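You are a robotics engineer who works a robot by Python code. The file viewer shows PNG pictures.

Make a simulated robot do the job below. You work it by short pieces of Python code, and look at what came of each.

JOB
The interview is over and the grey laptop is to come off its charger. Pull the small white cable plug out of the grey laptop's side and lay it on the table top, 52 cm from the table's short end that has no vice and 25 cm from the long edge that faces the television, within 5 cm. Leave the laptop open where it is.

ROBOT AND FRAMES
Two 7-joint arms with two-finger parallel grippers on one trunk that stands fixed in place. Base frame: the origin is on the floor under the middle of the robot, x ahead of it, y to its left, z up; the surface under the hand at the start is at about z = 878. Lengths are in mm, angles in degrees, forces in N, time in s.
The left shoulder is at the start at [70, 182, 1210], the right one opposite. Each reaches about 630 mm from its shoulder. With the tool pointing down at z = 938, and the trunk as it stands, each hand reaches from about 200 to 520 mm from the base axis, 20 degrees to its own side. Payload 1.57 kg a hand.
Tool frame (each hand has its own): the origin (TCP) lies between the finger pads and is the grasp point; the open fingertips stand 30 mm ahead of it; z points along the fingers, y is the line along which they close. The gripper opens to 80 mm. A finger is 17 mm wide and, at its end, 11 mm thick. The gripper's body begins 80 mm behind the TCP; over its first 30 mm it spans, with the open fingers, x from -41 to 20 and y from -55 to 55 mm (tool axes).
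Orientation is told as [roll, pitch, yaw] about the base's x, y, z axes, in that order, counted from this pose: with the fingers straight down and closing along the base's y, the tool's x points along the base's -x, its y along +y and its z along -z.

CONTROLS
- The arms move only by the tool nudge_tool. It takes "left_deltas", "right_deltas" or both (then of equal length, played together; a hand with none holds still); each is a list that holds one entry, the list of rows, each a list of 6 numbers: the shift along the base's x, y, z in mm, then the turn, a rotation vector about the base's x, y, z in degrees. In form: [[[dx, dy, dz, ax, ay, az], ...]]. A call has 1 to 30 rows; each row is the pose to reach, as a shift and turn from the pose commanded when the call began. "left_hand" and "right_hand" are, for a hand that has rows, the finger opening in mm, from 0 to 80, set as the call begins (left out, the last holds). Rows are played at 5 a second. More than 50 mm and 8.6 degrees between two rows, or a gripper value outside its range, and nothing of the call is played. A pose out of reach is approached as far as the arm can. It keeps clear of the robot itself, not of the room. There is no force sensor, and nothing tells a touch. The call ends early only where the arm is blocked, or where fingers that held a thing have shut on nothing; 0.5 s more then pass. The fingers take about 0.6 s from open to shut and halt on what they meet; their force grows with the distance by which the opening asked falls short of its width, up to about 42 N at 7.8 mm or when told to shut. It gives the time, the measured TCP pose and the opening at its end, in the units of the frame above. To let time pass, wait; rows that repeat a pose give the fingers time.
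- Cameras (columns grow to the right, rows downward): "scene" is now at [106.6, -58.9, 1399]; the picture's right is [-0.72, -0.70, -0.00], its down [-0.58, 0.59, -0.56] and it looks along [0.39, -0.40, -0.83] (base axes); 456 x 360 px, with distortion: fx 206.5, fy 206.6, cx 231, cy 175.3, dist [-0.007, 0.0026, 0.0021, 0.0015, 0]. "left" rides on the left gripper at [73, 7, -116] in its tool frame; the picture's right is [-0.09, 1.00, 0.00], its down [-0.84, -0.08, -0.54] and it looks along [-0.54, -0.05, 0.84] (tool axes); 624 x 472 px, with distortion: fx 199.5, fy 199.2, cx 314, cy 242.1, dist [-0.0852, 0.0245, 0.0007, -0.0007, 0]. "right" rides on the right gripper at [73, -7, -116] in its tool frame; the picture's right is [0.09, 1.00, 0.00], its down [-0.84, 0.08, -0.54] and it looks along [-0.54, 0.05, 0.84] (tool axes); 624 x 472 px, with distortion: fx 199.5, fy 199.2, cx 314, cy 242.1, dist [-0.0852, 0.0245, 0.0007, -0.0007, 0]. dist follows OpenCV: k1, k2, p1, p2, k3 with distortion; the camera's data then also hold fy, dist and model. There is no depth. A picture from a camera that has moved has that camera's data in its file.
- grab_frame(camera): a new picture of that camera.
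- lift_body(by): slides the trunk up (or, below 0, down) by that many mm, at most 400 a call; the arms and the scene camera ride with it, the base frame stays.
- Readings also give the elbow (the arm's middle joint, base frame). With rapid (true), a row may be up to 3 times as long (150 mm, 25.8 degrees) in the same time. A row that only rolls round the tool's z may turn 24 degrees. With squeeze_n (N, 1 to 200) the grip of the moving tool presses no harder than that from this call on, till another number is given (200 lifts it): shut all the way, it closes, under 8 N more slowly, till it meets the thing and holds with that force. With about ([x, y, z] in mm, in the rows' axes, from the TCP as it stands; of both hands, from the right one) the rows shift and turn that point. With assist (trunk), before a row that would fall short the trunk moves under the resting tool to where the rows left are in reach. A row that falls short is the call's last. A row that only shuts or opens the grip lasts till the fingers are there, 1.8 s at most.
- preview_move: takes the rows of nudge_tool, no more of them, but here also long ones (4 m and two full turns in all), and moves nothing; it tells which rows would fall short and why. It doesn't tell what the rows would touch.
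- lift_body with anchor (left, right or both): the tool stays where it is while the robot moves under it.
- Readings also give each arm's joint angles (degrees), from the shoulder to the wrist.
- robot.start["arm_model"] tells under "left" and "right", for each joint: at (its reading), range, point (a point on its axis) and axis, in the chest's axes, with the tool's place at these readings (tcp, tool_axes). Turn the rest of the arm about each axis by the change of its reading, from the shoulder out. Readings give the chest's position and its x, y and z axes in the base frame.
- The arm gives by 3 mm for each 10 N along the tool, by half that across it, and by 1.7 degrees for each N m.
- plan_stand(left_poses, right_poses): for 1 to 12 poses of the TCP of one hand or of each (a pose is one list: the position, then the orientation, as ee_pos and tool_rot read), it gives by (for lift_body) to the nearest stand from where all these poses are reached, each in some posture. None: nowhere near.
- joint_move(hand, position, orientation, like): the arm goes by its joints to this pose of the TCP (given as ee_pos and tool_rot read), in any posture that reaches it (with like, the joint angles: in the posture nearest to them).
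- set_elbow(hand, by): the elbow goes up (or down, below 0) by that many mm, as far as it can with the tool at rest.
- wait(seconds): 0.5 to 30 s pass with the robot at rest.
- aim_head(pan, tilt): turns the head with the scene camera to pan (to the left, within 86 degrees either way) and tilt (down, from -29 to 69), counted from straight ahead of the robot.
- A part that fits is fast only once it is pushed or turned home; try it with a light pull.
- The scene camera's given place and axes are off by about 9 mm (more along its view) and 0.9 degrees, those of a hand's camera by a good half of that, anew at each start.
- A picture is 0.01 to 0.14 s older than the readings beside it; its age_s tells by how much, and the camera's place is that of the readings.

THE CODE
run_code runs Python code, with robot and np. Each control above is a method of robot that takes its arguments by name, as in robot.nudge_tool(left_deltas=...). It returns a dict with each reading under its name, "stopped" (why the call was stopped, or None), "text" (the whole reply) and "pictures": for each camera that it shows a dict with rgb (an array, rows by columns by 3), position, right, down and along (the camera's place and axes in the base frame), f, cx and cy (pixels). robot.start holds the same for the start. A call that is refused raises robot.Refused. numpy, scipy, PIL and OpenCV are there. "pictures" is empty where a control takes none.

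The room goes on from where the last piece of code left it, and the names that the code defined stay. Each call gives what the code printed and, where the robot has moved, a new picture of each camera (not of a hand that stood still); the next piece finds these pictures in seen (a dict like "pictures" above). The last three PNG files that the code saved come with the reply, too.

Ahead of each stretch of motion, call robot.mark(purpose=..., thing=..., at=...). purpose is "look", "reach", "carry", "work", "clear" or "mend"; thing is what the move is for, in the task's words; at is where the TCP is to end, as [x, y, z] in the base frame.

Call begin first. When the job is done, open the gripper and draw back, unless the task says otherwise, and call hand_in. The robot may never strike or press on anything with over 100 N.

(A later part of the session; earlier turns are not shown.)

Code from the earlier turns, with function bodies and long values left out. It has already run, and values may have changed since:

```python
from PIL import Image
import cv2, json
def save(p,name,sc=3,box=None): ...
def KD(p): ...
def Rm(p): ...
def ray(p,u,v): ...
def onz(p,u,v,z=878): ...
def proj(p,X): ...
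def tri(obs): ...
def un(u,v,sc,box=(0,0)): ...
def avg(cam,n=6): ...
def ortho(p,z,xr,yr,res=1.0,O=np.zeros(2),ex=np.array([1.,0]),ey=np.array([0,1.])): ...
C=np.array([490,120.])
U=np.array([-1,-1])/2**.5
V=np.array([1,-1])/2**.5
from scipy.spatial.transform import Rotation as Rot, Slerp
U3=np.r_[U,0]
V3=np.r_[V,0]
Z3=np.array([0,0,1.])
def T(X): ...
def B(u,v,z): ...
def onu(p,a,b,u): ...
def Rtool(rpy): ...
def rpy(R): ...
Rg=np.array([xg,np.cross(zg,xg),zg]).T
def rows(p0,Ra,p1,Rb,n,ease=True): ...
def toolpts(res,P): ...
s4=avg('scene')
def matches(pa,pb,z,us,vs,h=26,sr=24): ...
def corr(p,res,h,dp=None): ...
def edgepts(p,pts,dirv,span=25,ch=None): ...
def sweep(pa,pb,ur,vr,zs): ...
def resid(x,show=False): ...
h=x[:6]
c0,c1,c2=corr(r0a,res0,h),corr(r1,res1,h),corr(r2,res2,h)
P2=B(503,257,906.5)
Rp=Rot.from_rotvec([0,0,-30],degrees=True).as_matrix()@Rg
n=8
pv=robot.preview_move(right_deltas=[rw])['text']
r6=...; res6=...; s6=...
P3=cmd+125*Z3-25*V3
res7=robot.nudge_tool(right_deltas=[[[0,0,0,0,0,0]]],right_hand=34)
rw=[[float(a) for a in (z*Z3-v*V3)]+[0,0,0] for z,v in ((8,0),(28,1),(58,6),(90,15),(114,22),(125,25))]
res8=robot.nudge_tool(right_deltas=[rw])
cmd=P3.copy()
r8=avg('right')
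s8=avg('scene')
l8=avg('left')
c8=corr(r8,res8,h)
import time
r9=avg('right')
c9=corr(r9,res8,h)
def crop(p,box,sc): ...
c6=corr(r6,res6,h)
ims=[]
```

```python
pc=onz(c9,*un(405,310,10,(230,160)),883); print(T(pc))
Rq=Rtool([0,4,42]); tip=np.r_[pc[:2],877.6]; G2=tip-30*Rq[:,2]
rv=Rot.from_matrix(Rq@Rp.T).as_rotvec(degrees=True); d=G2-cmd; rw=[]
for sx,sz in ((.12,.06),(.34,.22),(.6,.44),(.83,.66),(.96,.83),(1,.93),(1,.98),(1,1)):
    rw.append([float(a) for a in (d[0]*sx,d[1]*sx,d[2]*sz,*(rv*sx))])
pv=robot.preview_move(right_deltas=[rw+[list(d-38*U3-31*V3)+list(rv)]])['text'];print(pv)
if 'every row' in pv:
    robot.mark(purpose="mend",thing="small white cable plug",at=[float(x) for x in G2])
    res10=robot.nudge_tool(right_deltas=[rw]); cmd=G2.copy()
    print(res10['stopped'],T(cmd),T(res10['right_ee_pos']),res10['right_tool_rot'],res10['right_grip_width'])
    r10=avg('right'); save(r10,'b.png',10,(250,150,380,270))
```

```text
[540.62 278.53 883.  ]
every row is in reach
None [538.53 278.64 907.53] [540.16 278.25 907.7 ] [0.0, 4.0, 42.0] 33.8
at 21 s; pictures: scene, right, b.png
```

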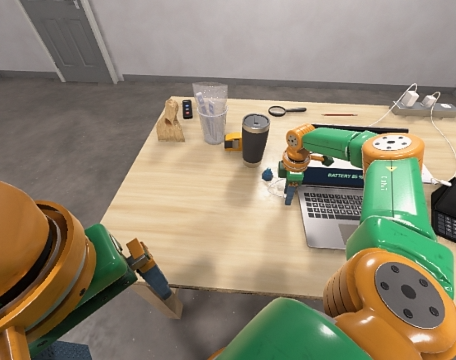

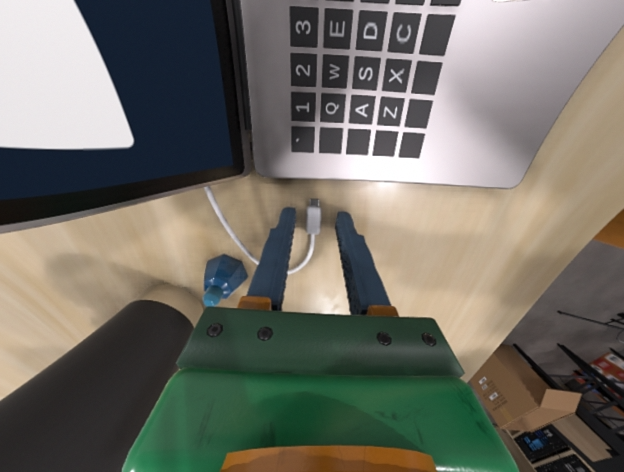

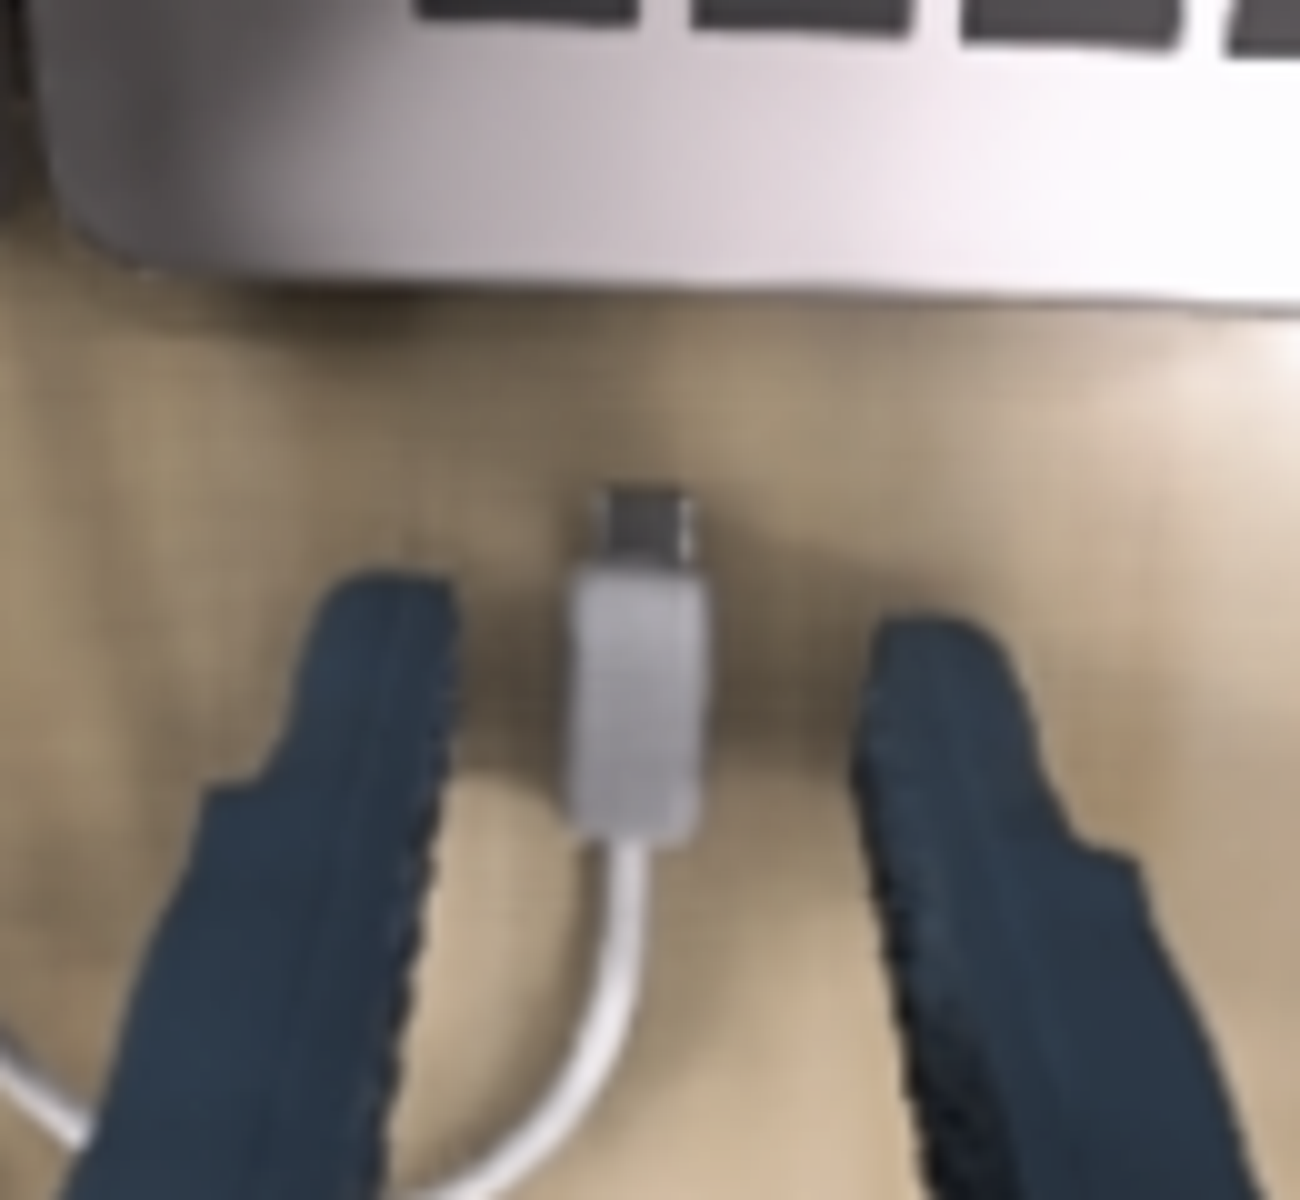

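```python
P4=cmd-39*U3-32*V3
robot.mark(purpose="mend",thing="small white cable plug",at=[float(x) for x in P4])
res11=robot.nudge_tool(right_deltas=[[[0,0,0,0,0,0]]],right_hand=0)
print(res11['stopped'],res11['right_grip_width'])
if 8<res11['right_grip_width']<13:
    n=7; rw=[]
    for i in range(1,n+1):
        t_=i/n; s=min(1,t_/0.92); s=3*s*s-2*s**3
        d=(P4-cmd)*s+Z3*9*np.sin(np.pi*t_) if i<n else (P4-cmd)
        rw.append([float(a) for a in d]+[0,0,0])
    res12=robot.nudge_tool(right_deltas=[rw]); cmd=P4.copy()
    print(res12['stopped'],T(res12['right_ee_pos']),res12['right_tool_rot'],res12['right_grip_width'])
    r12=avg('right'); save(r12,'b.png',6,(190,130,400,320)); s12=avg('scene'); save(s12,'s4.png',6,(220,70,456,240))
```

```text
None 10.8
None [499.78 244.23 909.1 ] [0.1, 4.0, 42.0] 10.8
at 24 s; pictures: scene, right, b.png, s4.png
```

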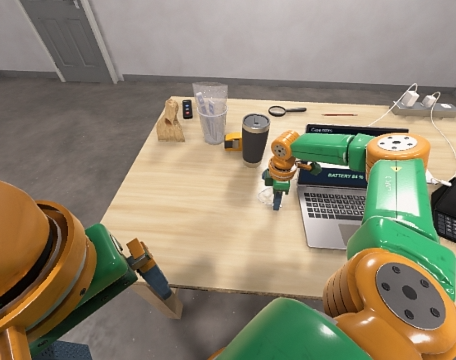

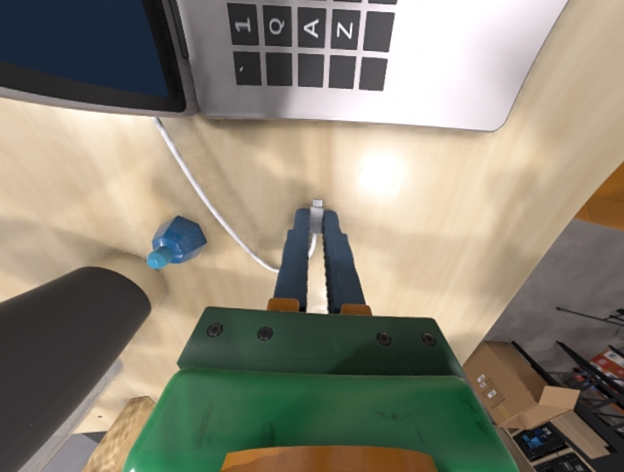

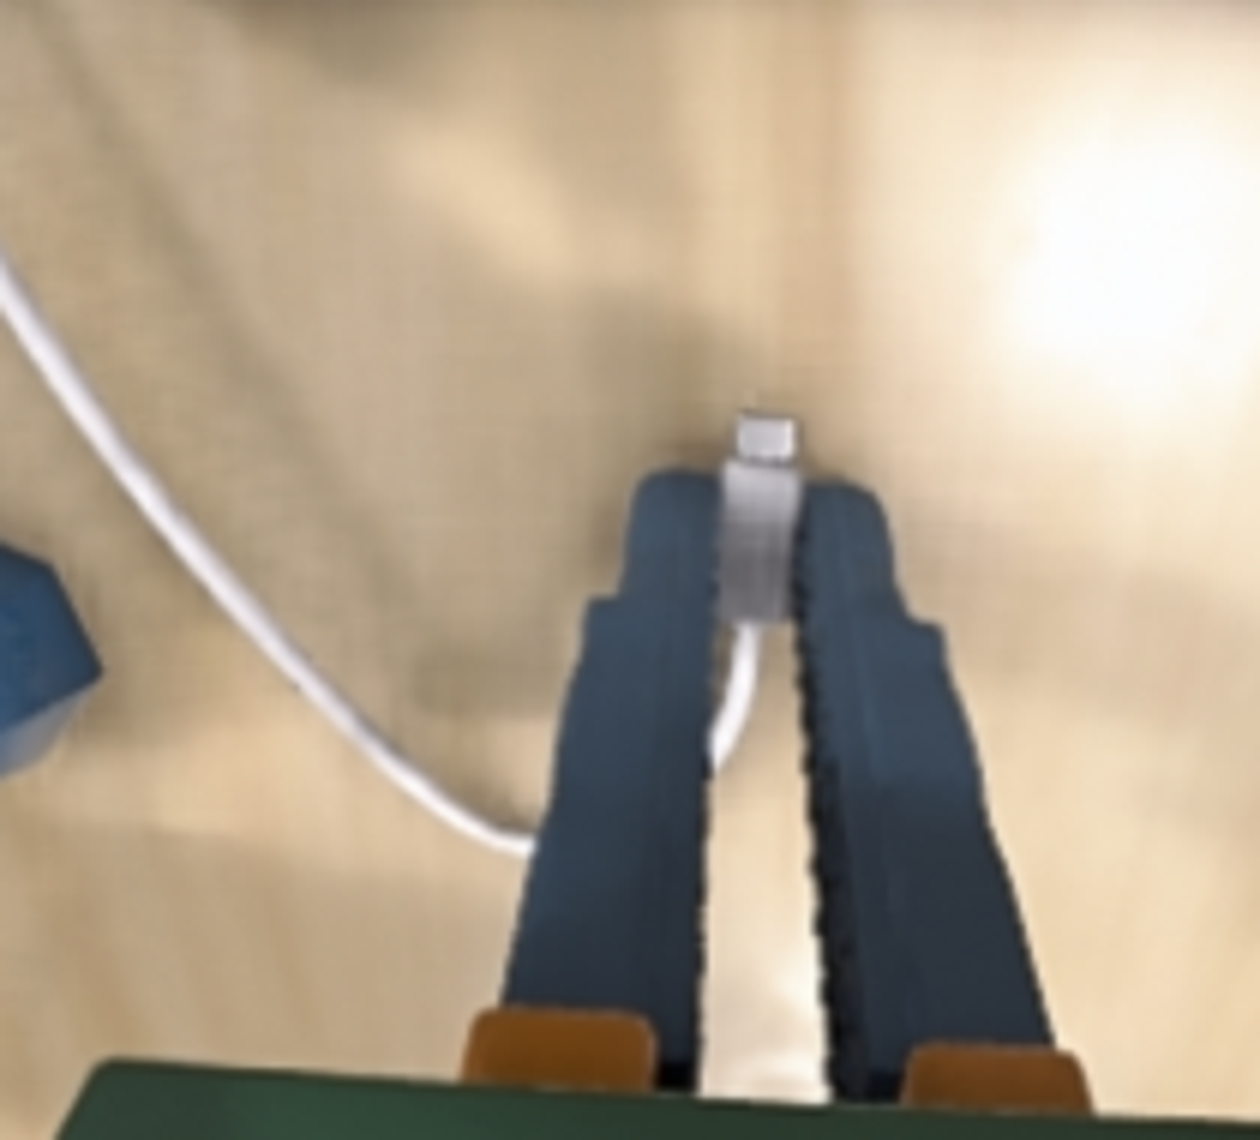

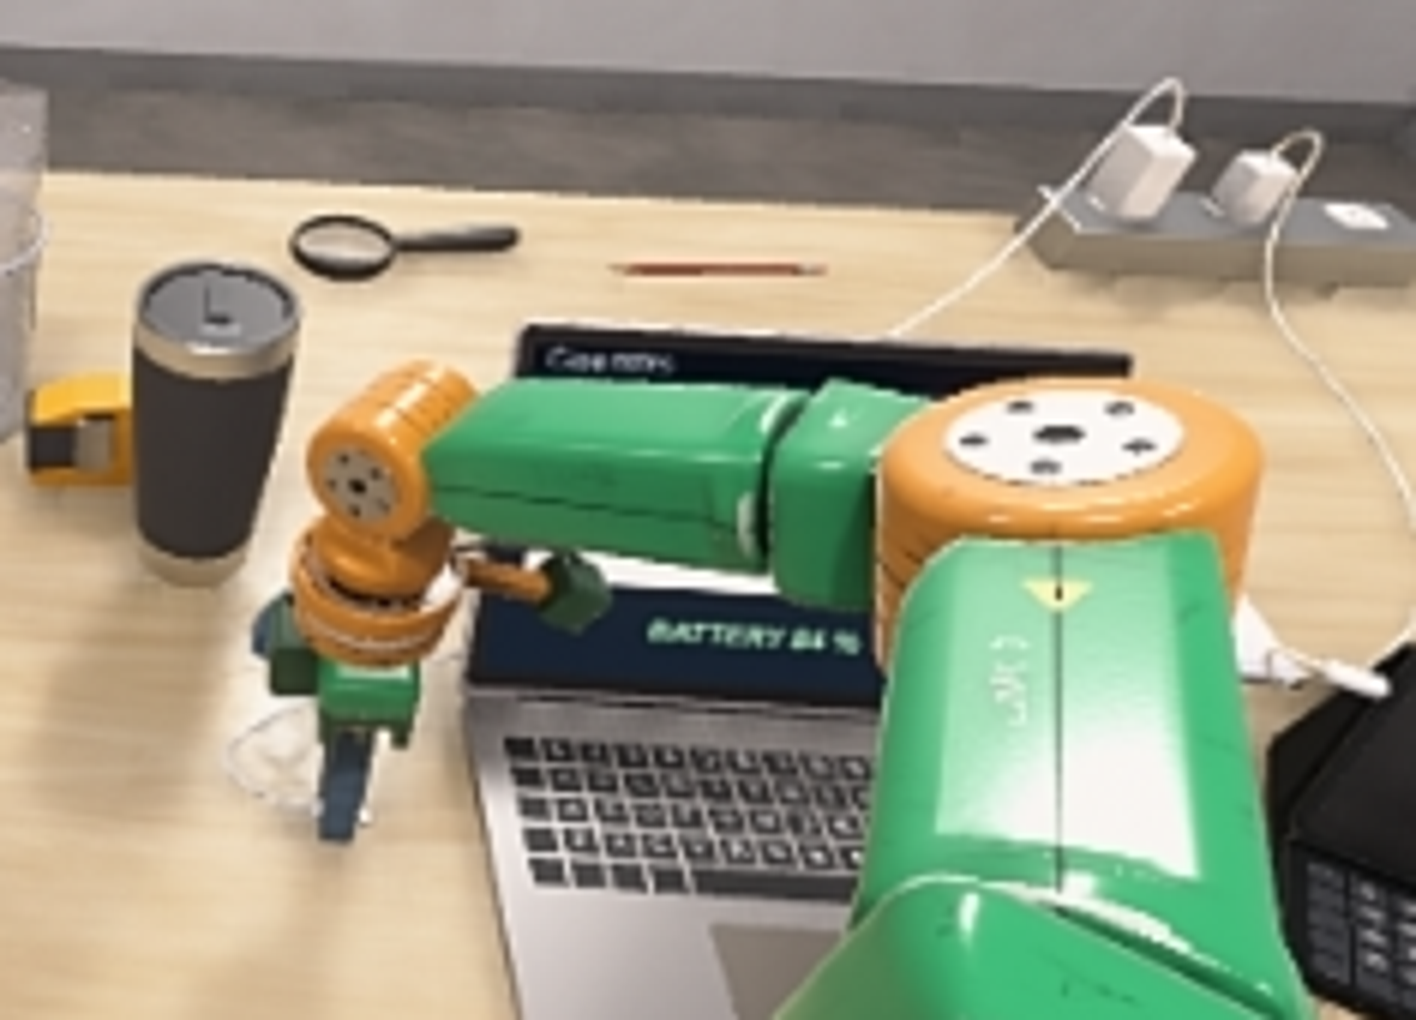

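```python
P5=cmd+140*Z3-35*V3
robot.mark(purpose="clear",thing="small white cable plug",at=[float(x) for x in P5])
res13=robot.nudge_tool(right_deltas=[[[0,0,0,0,0,0]]],right_hand=50)
print(res13['stopped'],res13['right_grip_width'])
r13=avg('right'); c13=corr(r13,res13,h)
def tview(p,u0,v0):
    im=ortho(p,881,(420+u0,620+u0),(170+v0,420+v0),1/2.5,C,U,V).copy()
    cv2.circle(im,(250,425),125,(255,0,0),1); cv2.drawMarker(im,(250,425),(255,0,0),cv2.MARKER_CROSS,8); return im
Image.fromarray(np.hstack([tview(corr(r12,res12,h),-9,5),tview(c13,-9,5)])).save('o.png')
```

```text
None 49.7
at 25 s; pictures: scene, right, o.png
```

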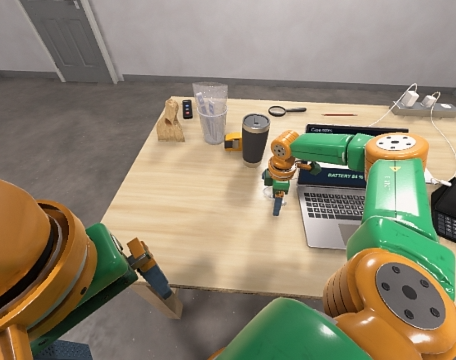

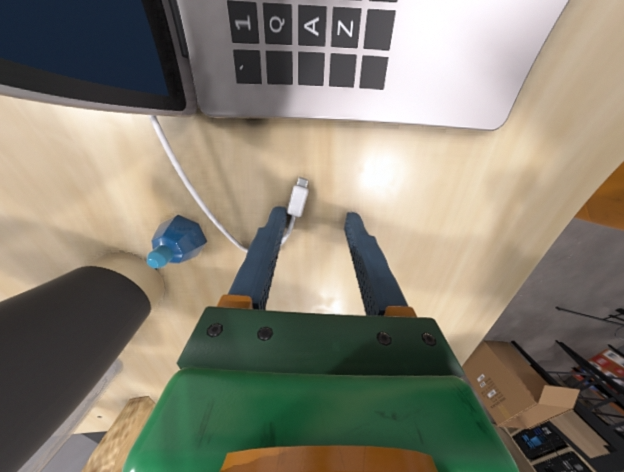

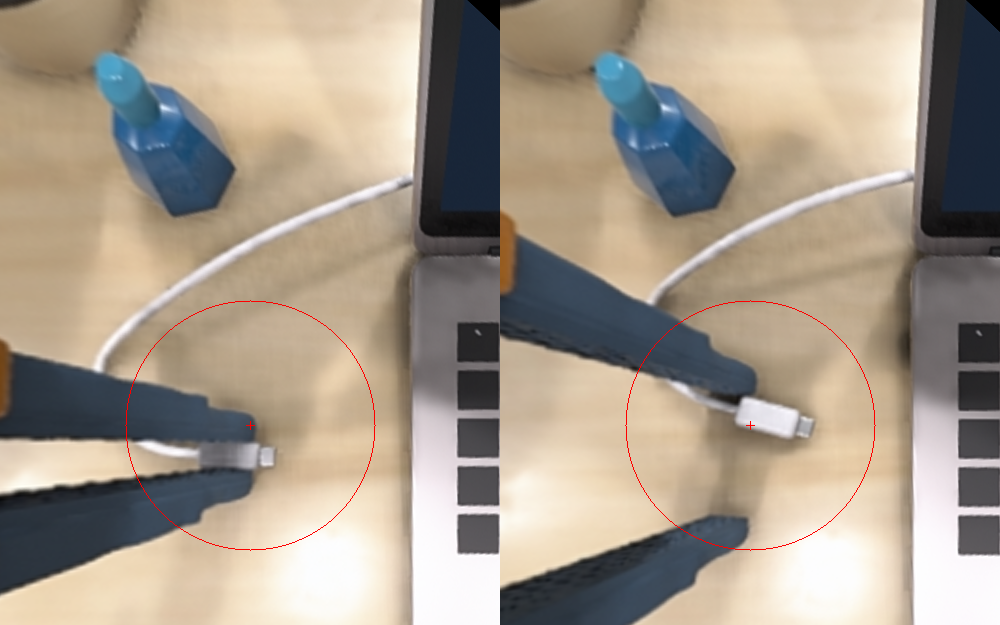

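```python
rw=[[float(a) for a in (z*Z3-v*V3)]+[0,0,0] for z,v in ((3,0),(12,0),(34,1),(66,8),(100,19),(128,30),(140,35))]
res14=robot.nudge_tool(right_deltas=[rw],right_hand=72); cmd=P5.copy()
print(res14['stopped'],T(res14['right_ee_pos']),res14['right_grip_width'])
r14=avg('right'); s14=avg('scene'); l14=avg('left'); c14=corr(r14,res14,h)
save(r14,'b.png',2.3); save(s14,'s4.png',3)
Image.fromarray(np.hstack([tview(c14,-9,5),tview(l14,-11,1.5),tview(s14,-19,-12.5)])).save('o.png')
```

```text
None [ 500.91  209.87 1047.7 ] 71.8
at 26 s; pictures: scene, right, b.png, s4.png, o.png
```

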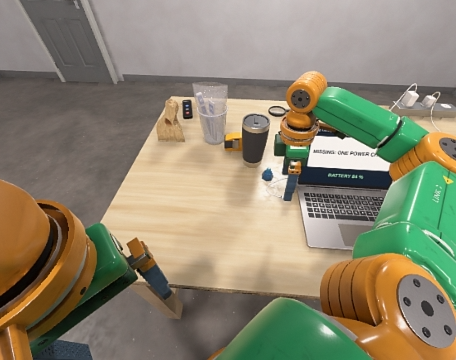

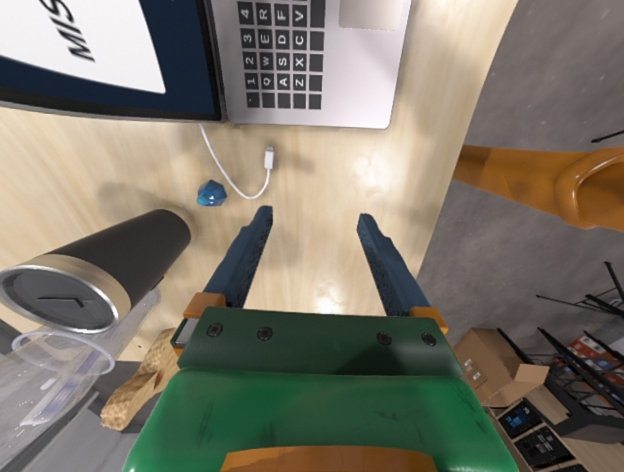

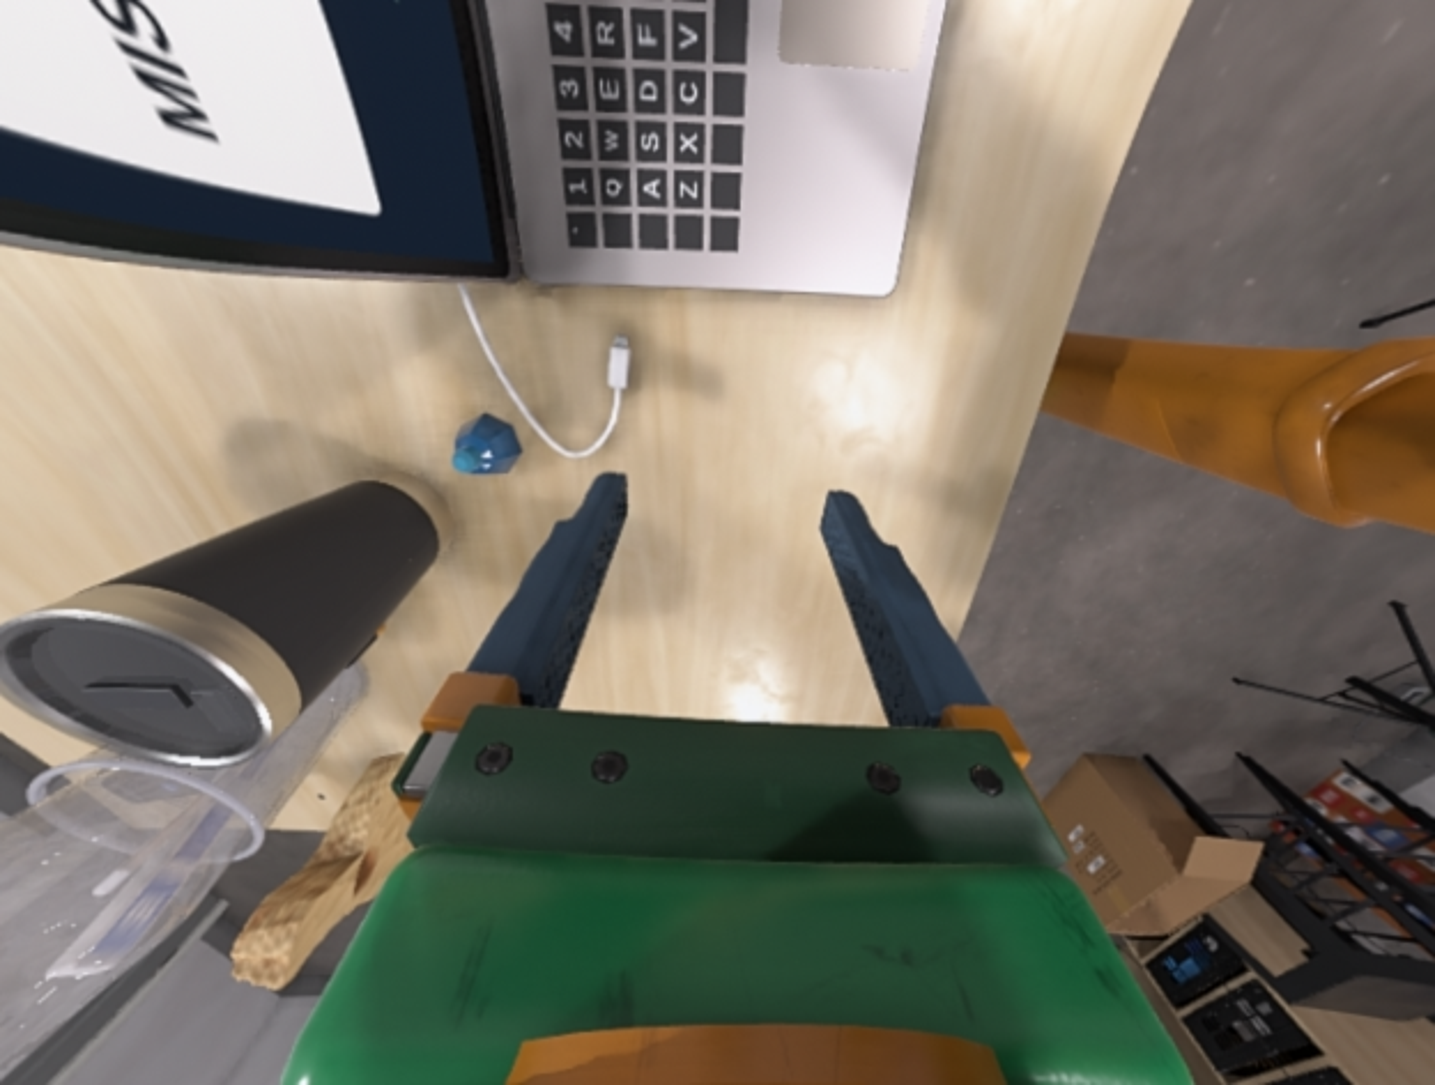

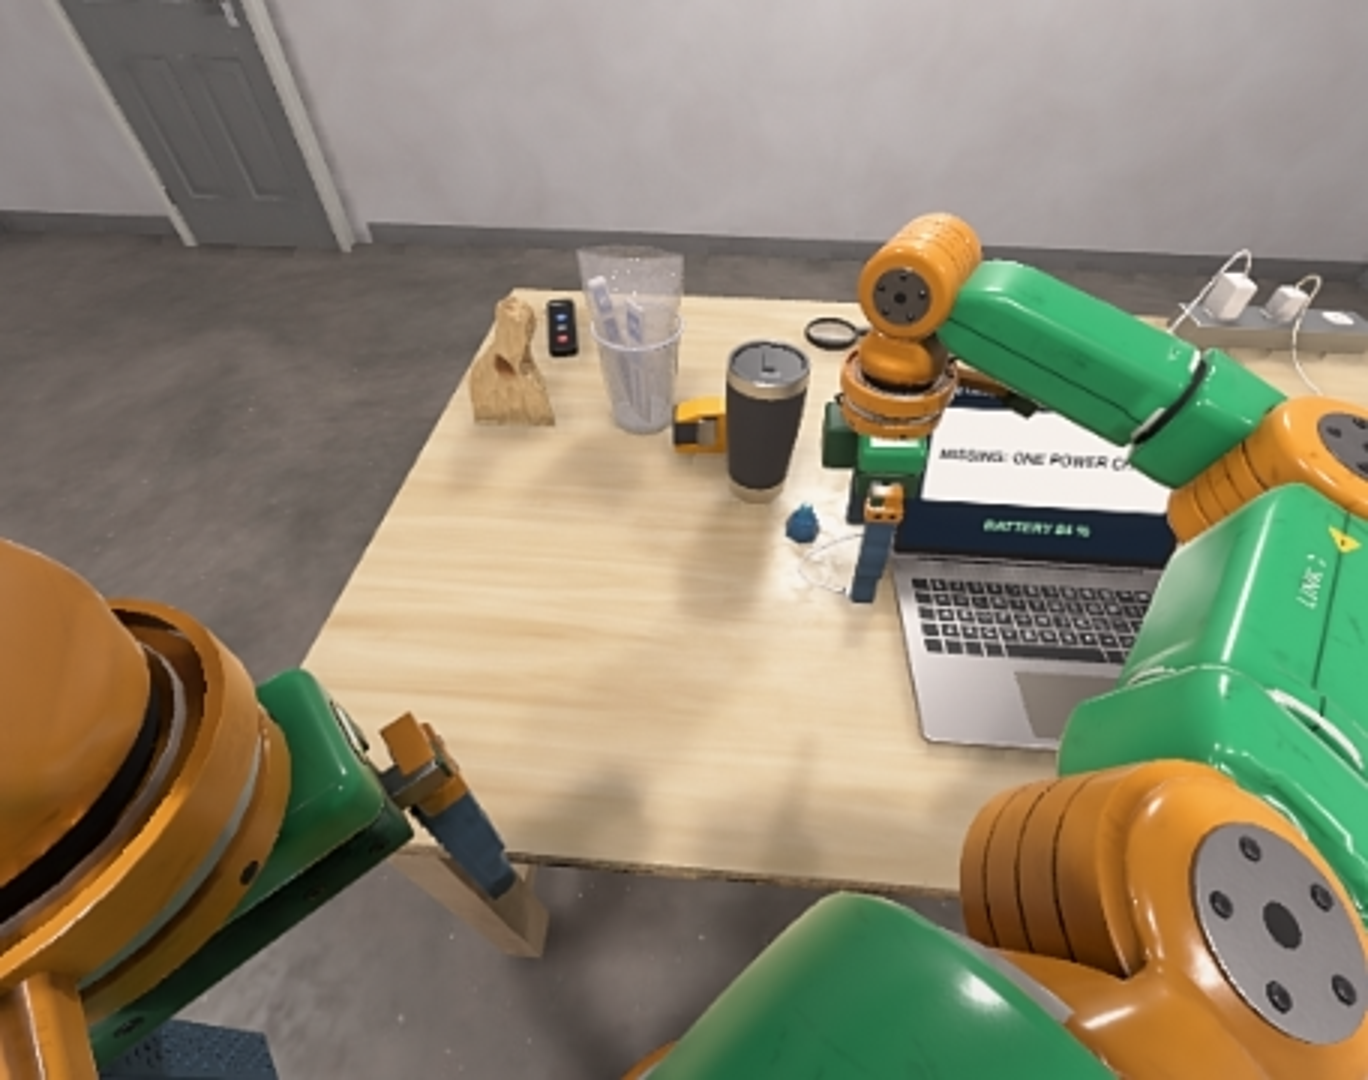

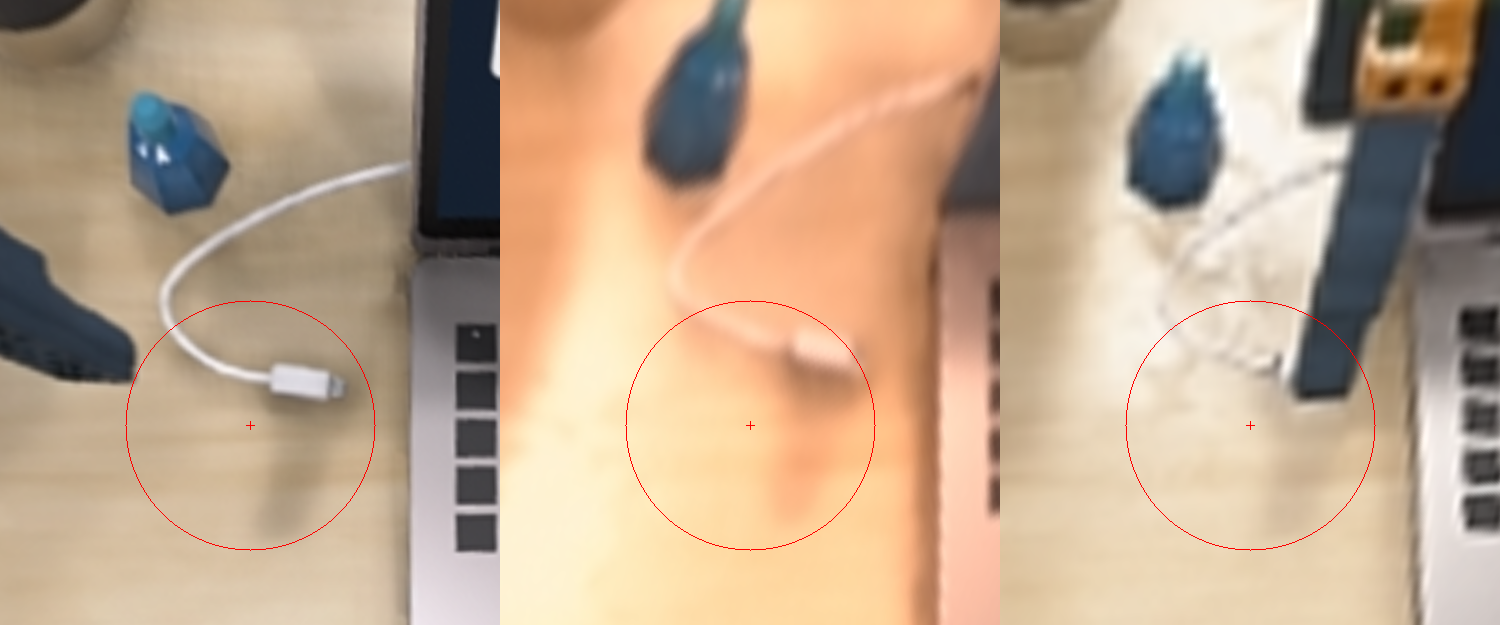

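```python
res15=robot.wait(seconds=6)
r15=avg('right'); c15=corr(r15,res15,h); l15=avg('left')
Image.fromarray(np.hstack([crop(p,(240,130,300,205),12) for p in (r14,r15)])).save('a.png')
Image.fromarray(np.hstack([tview(c14,-9,5),tview(c15,-9,5),tview(l15,-11,1.5)])).save('o.png')
print(T(onz(c15,269,159.5,882))-[-9,5,0])
ee=edgepts(c15,[B(u,5,877) for u in (400,450,590,620)],V3,span=15);print([T(onz(c15,*q,877))[1] for q in ee])
```

```text
[539.98 266.26 882.  ]
[np.float64(4.295899908697898), np.float64(4.291456569220681), np.float64(3.779071697722279), np.float64(3.7764033361136438)]
at 32 s; pictures: scene, a.png, o.png
```

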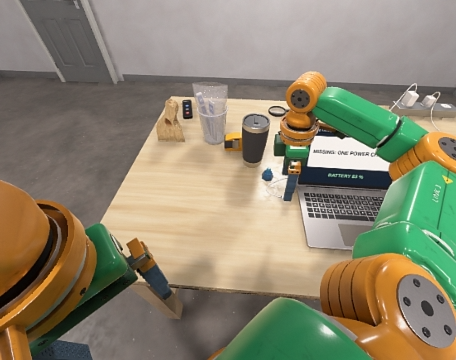

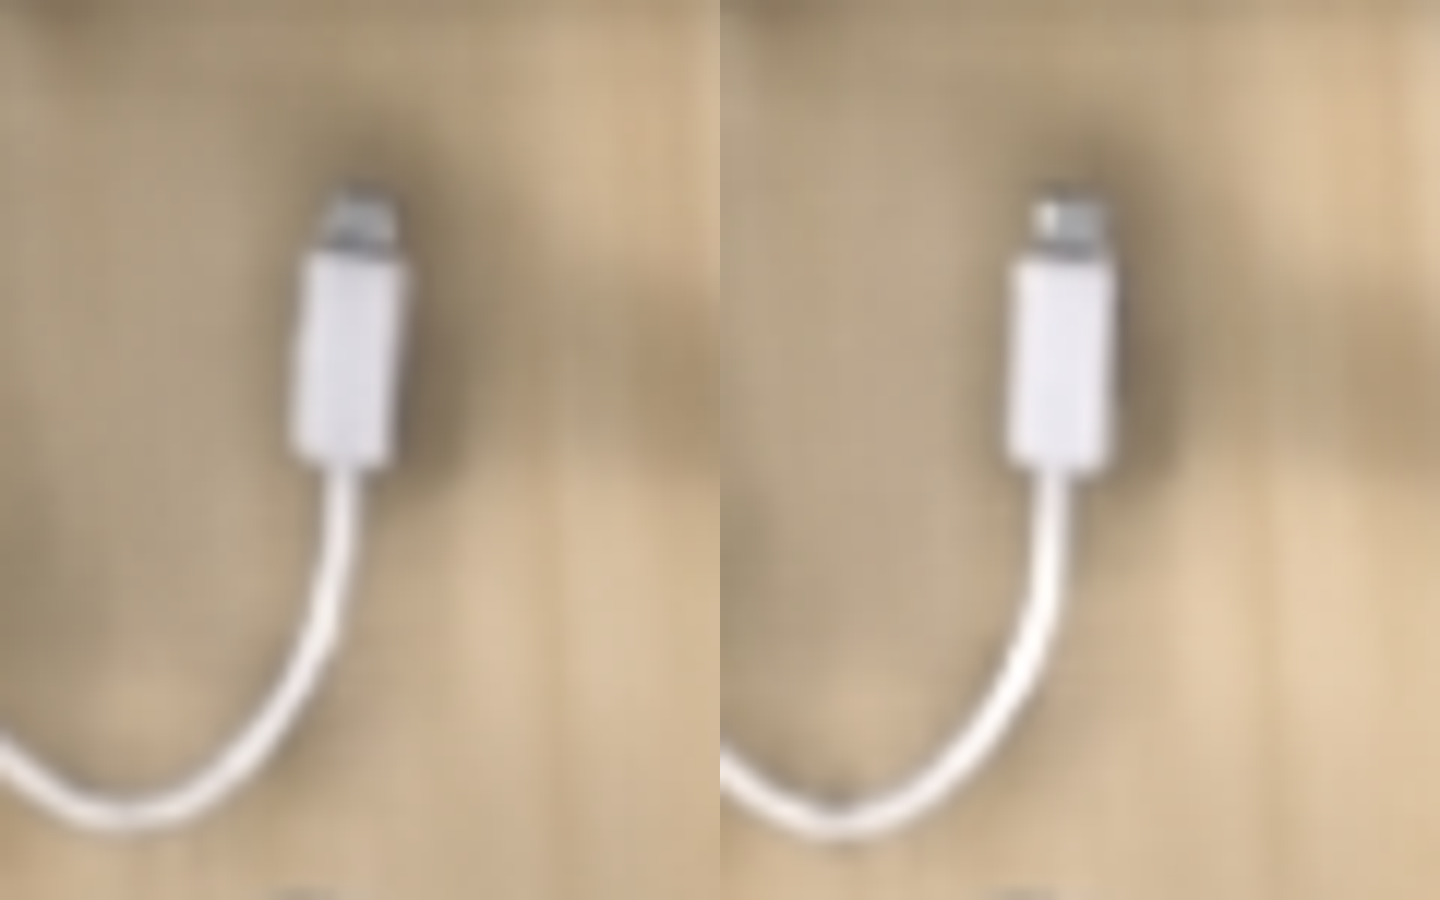

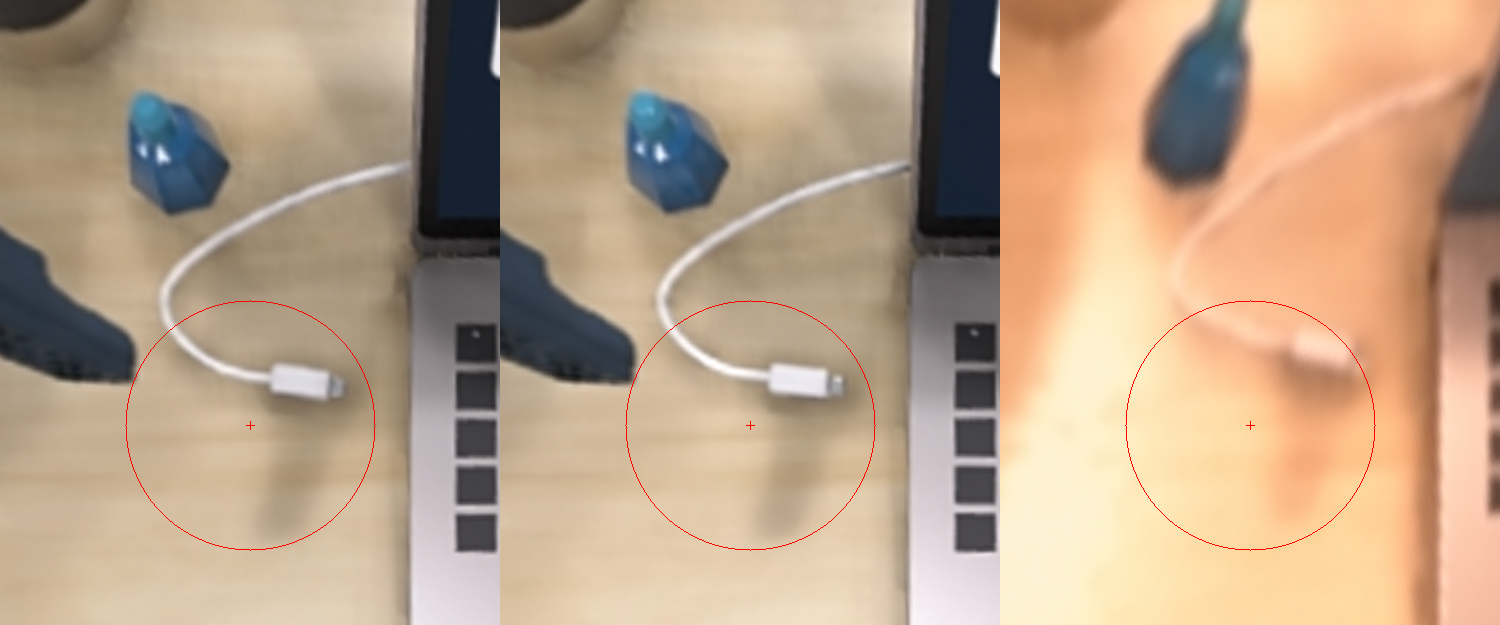

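Request:
hand_in()

```text
Handed in.
```

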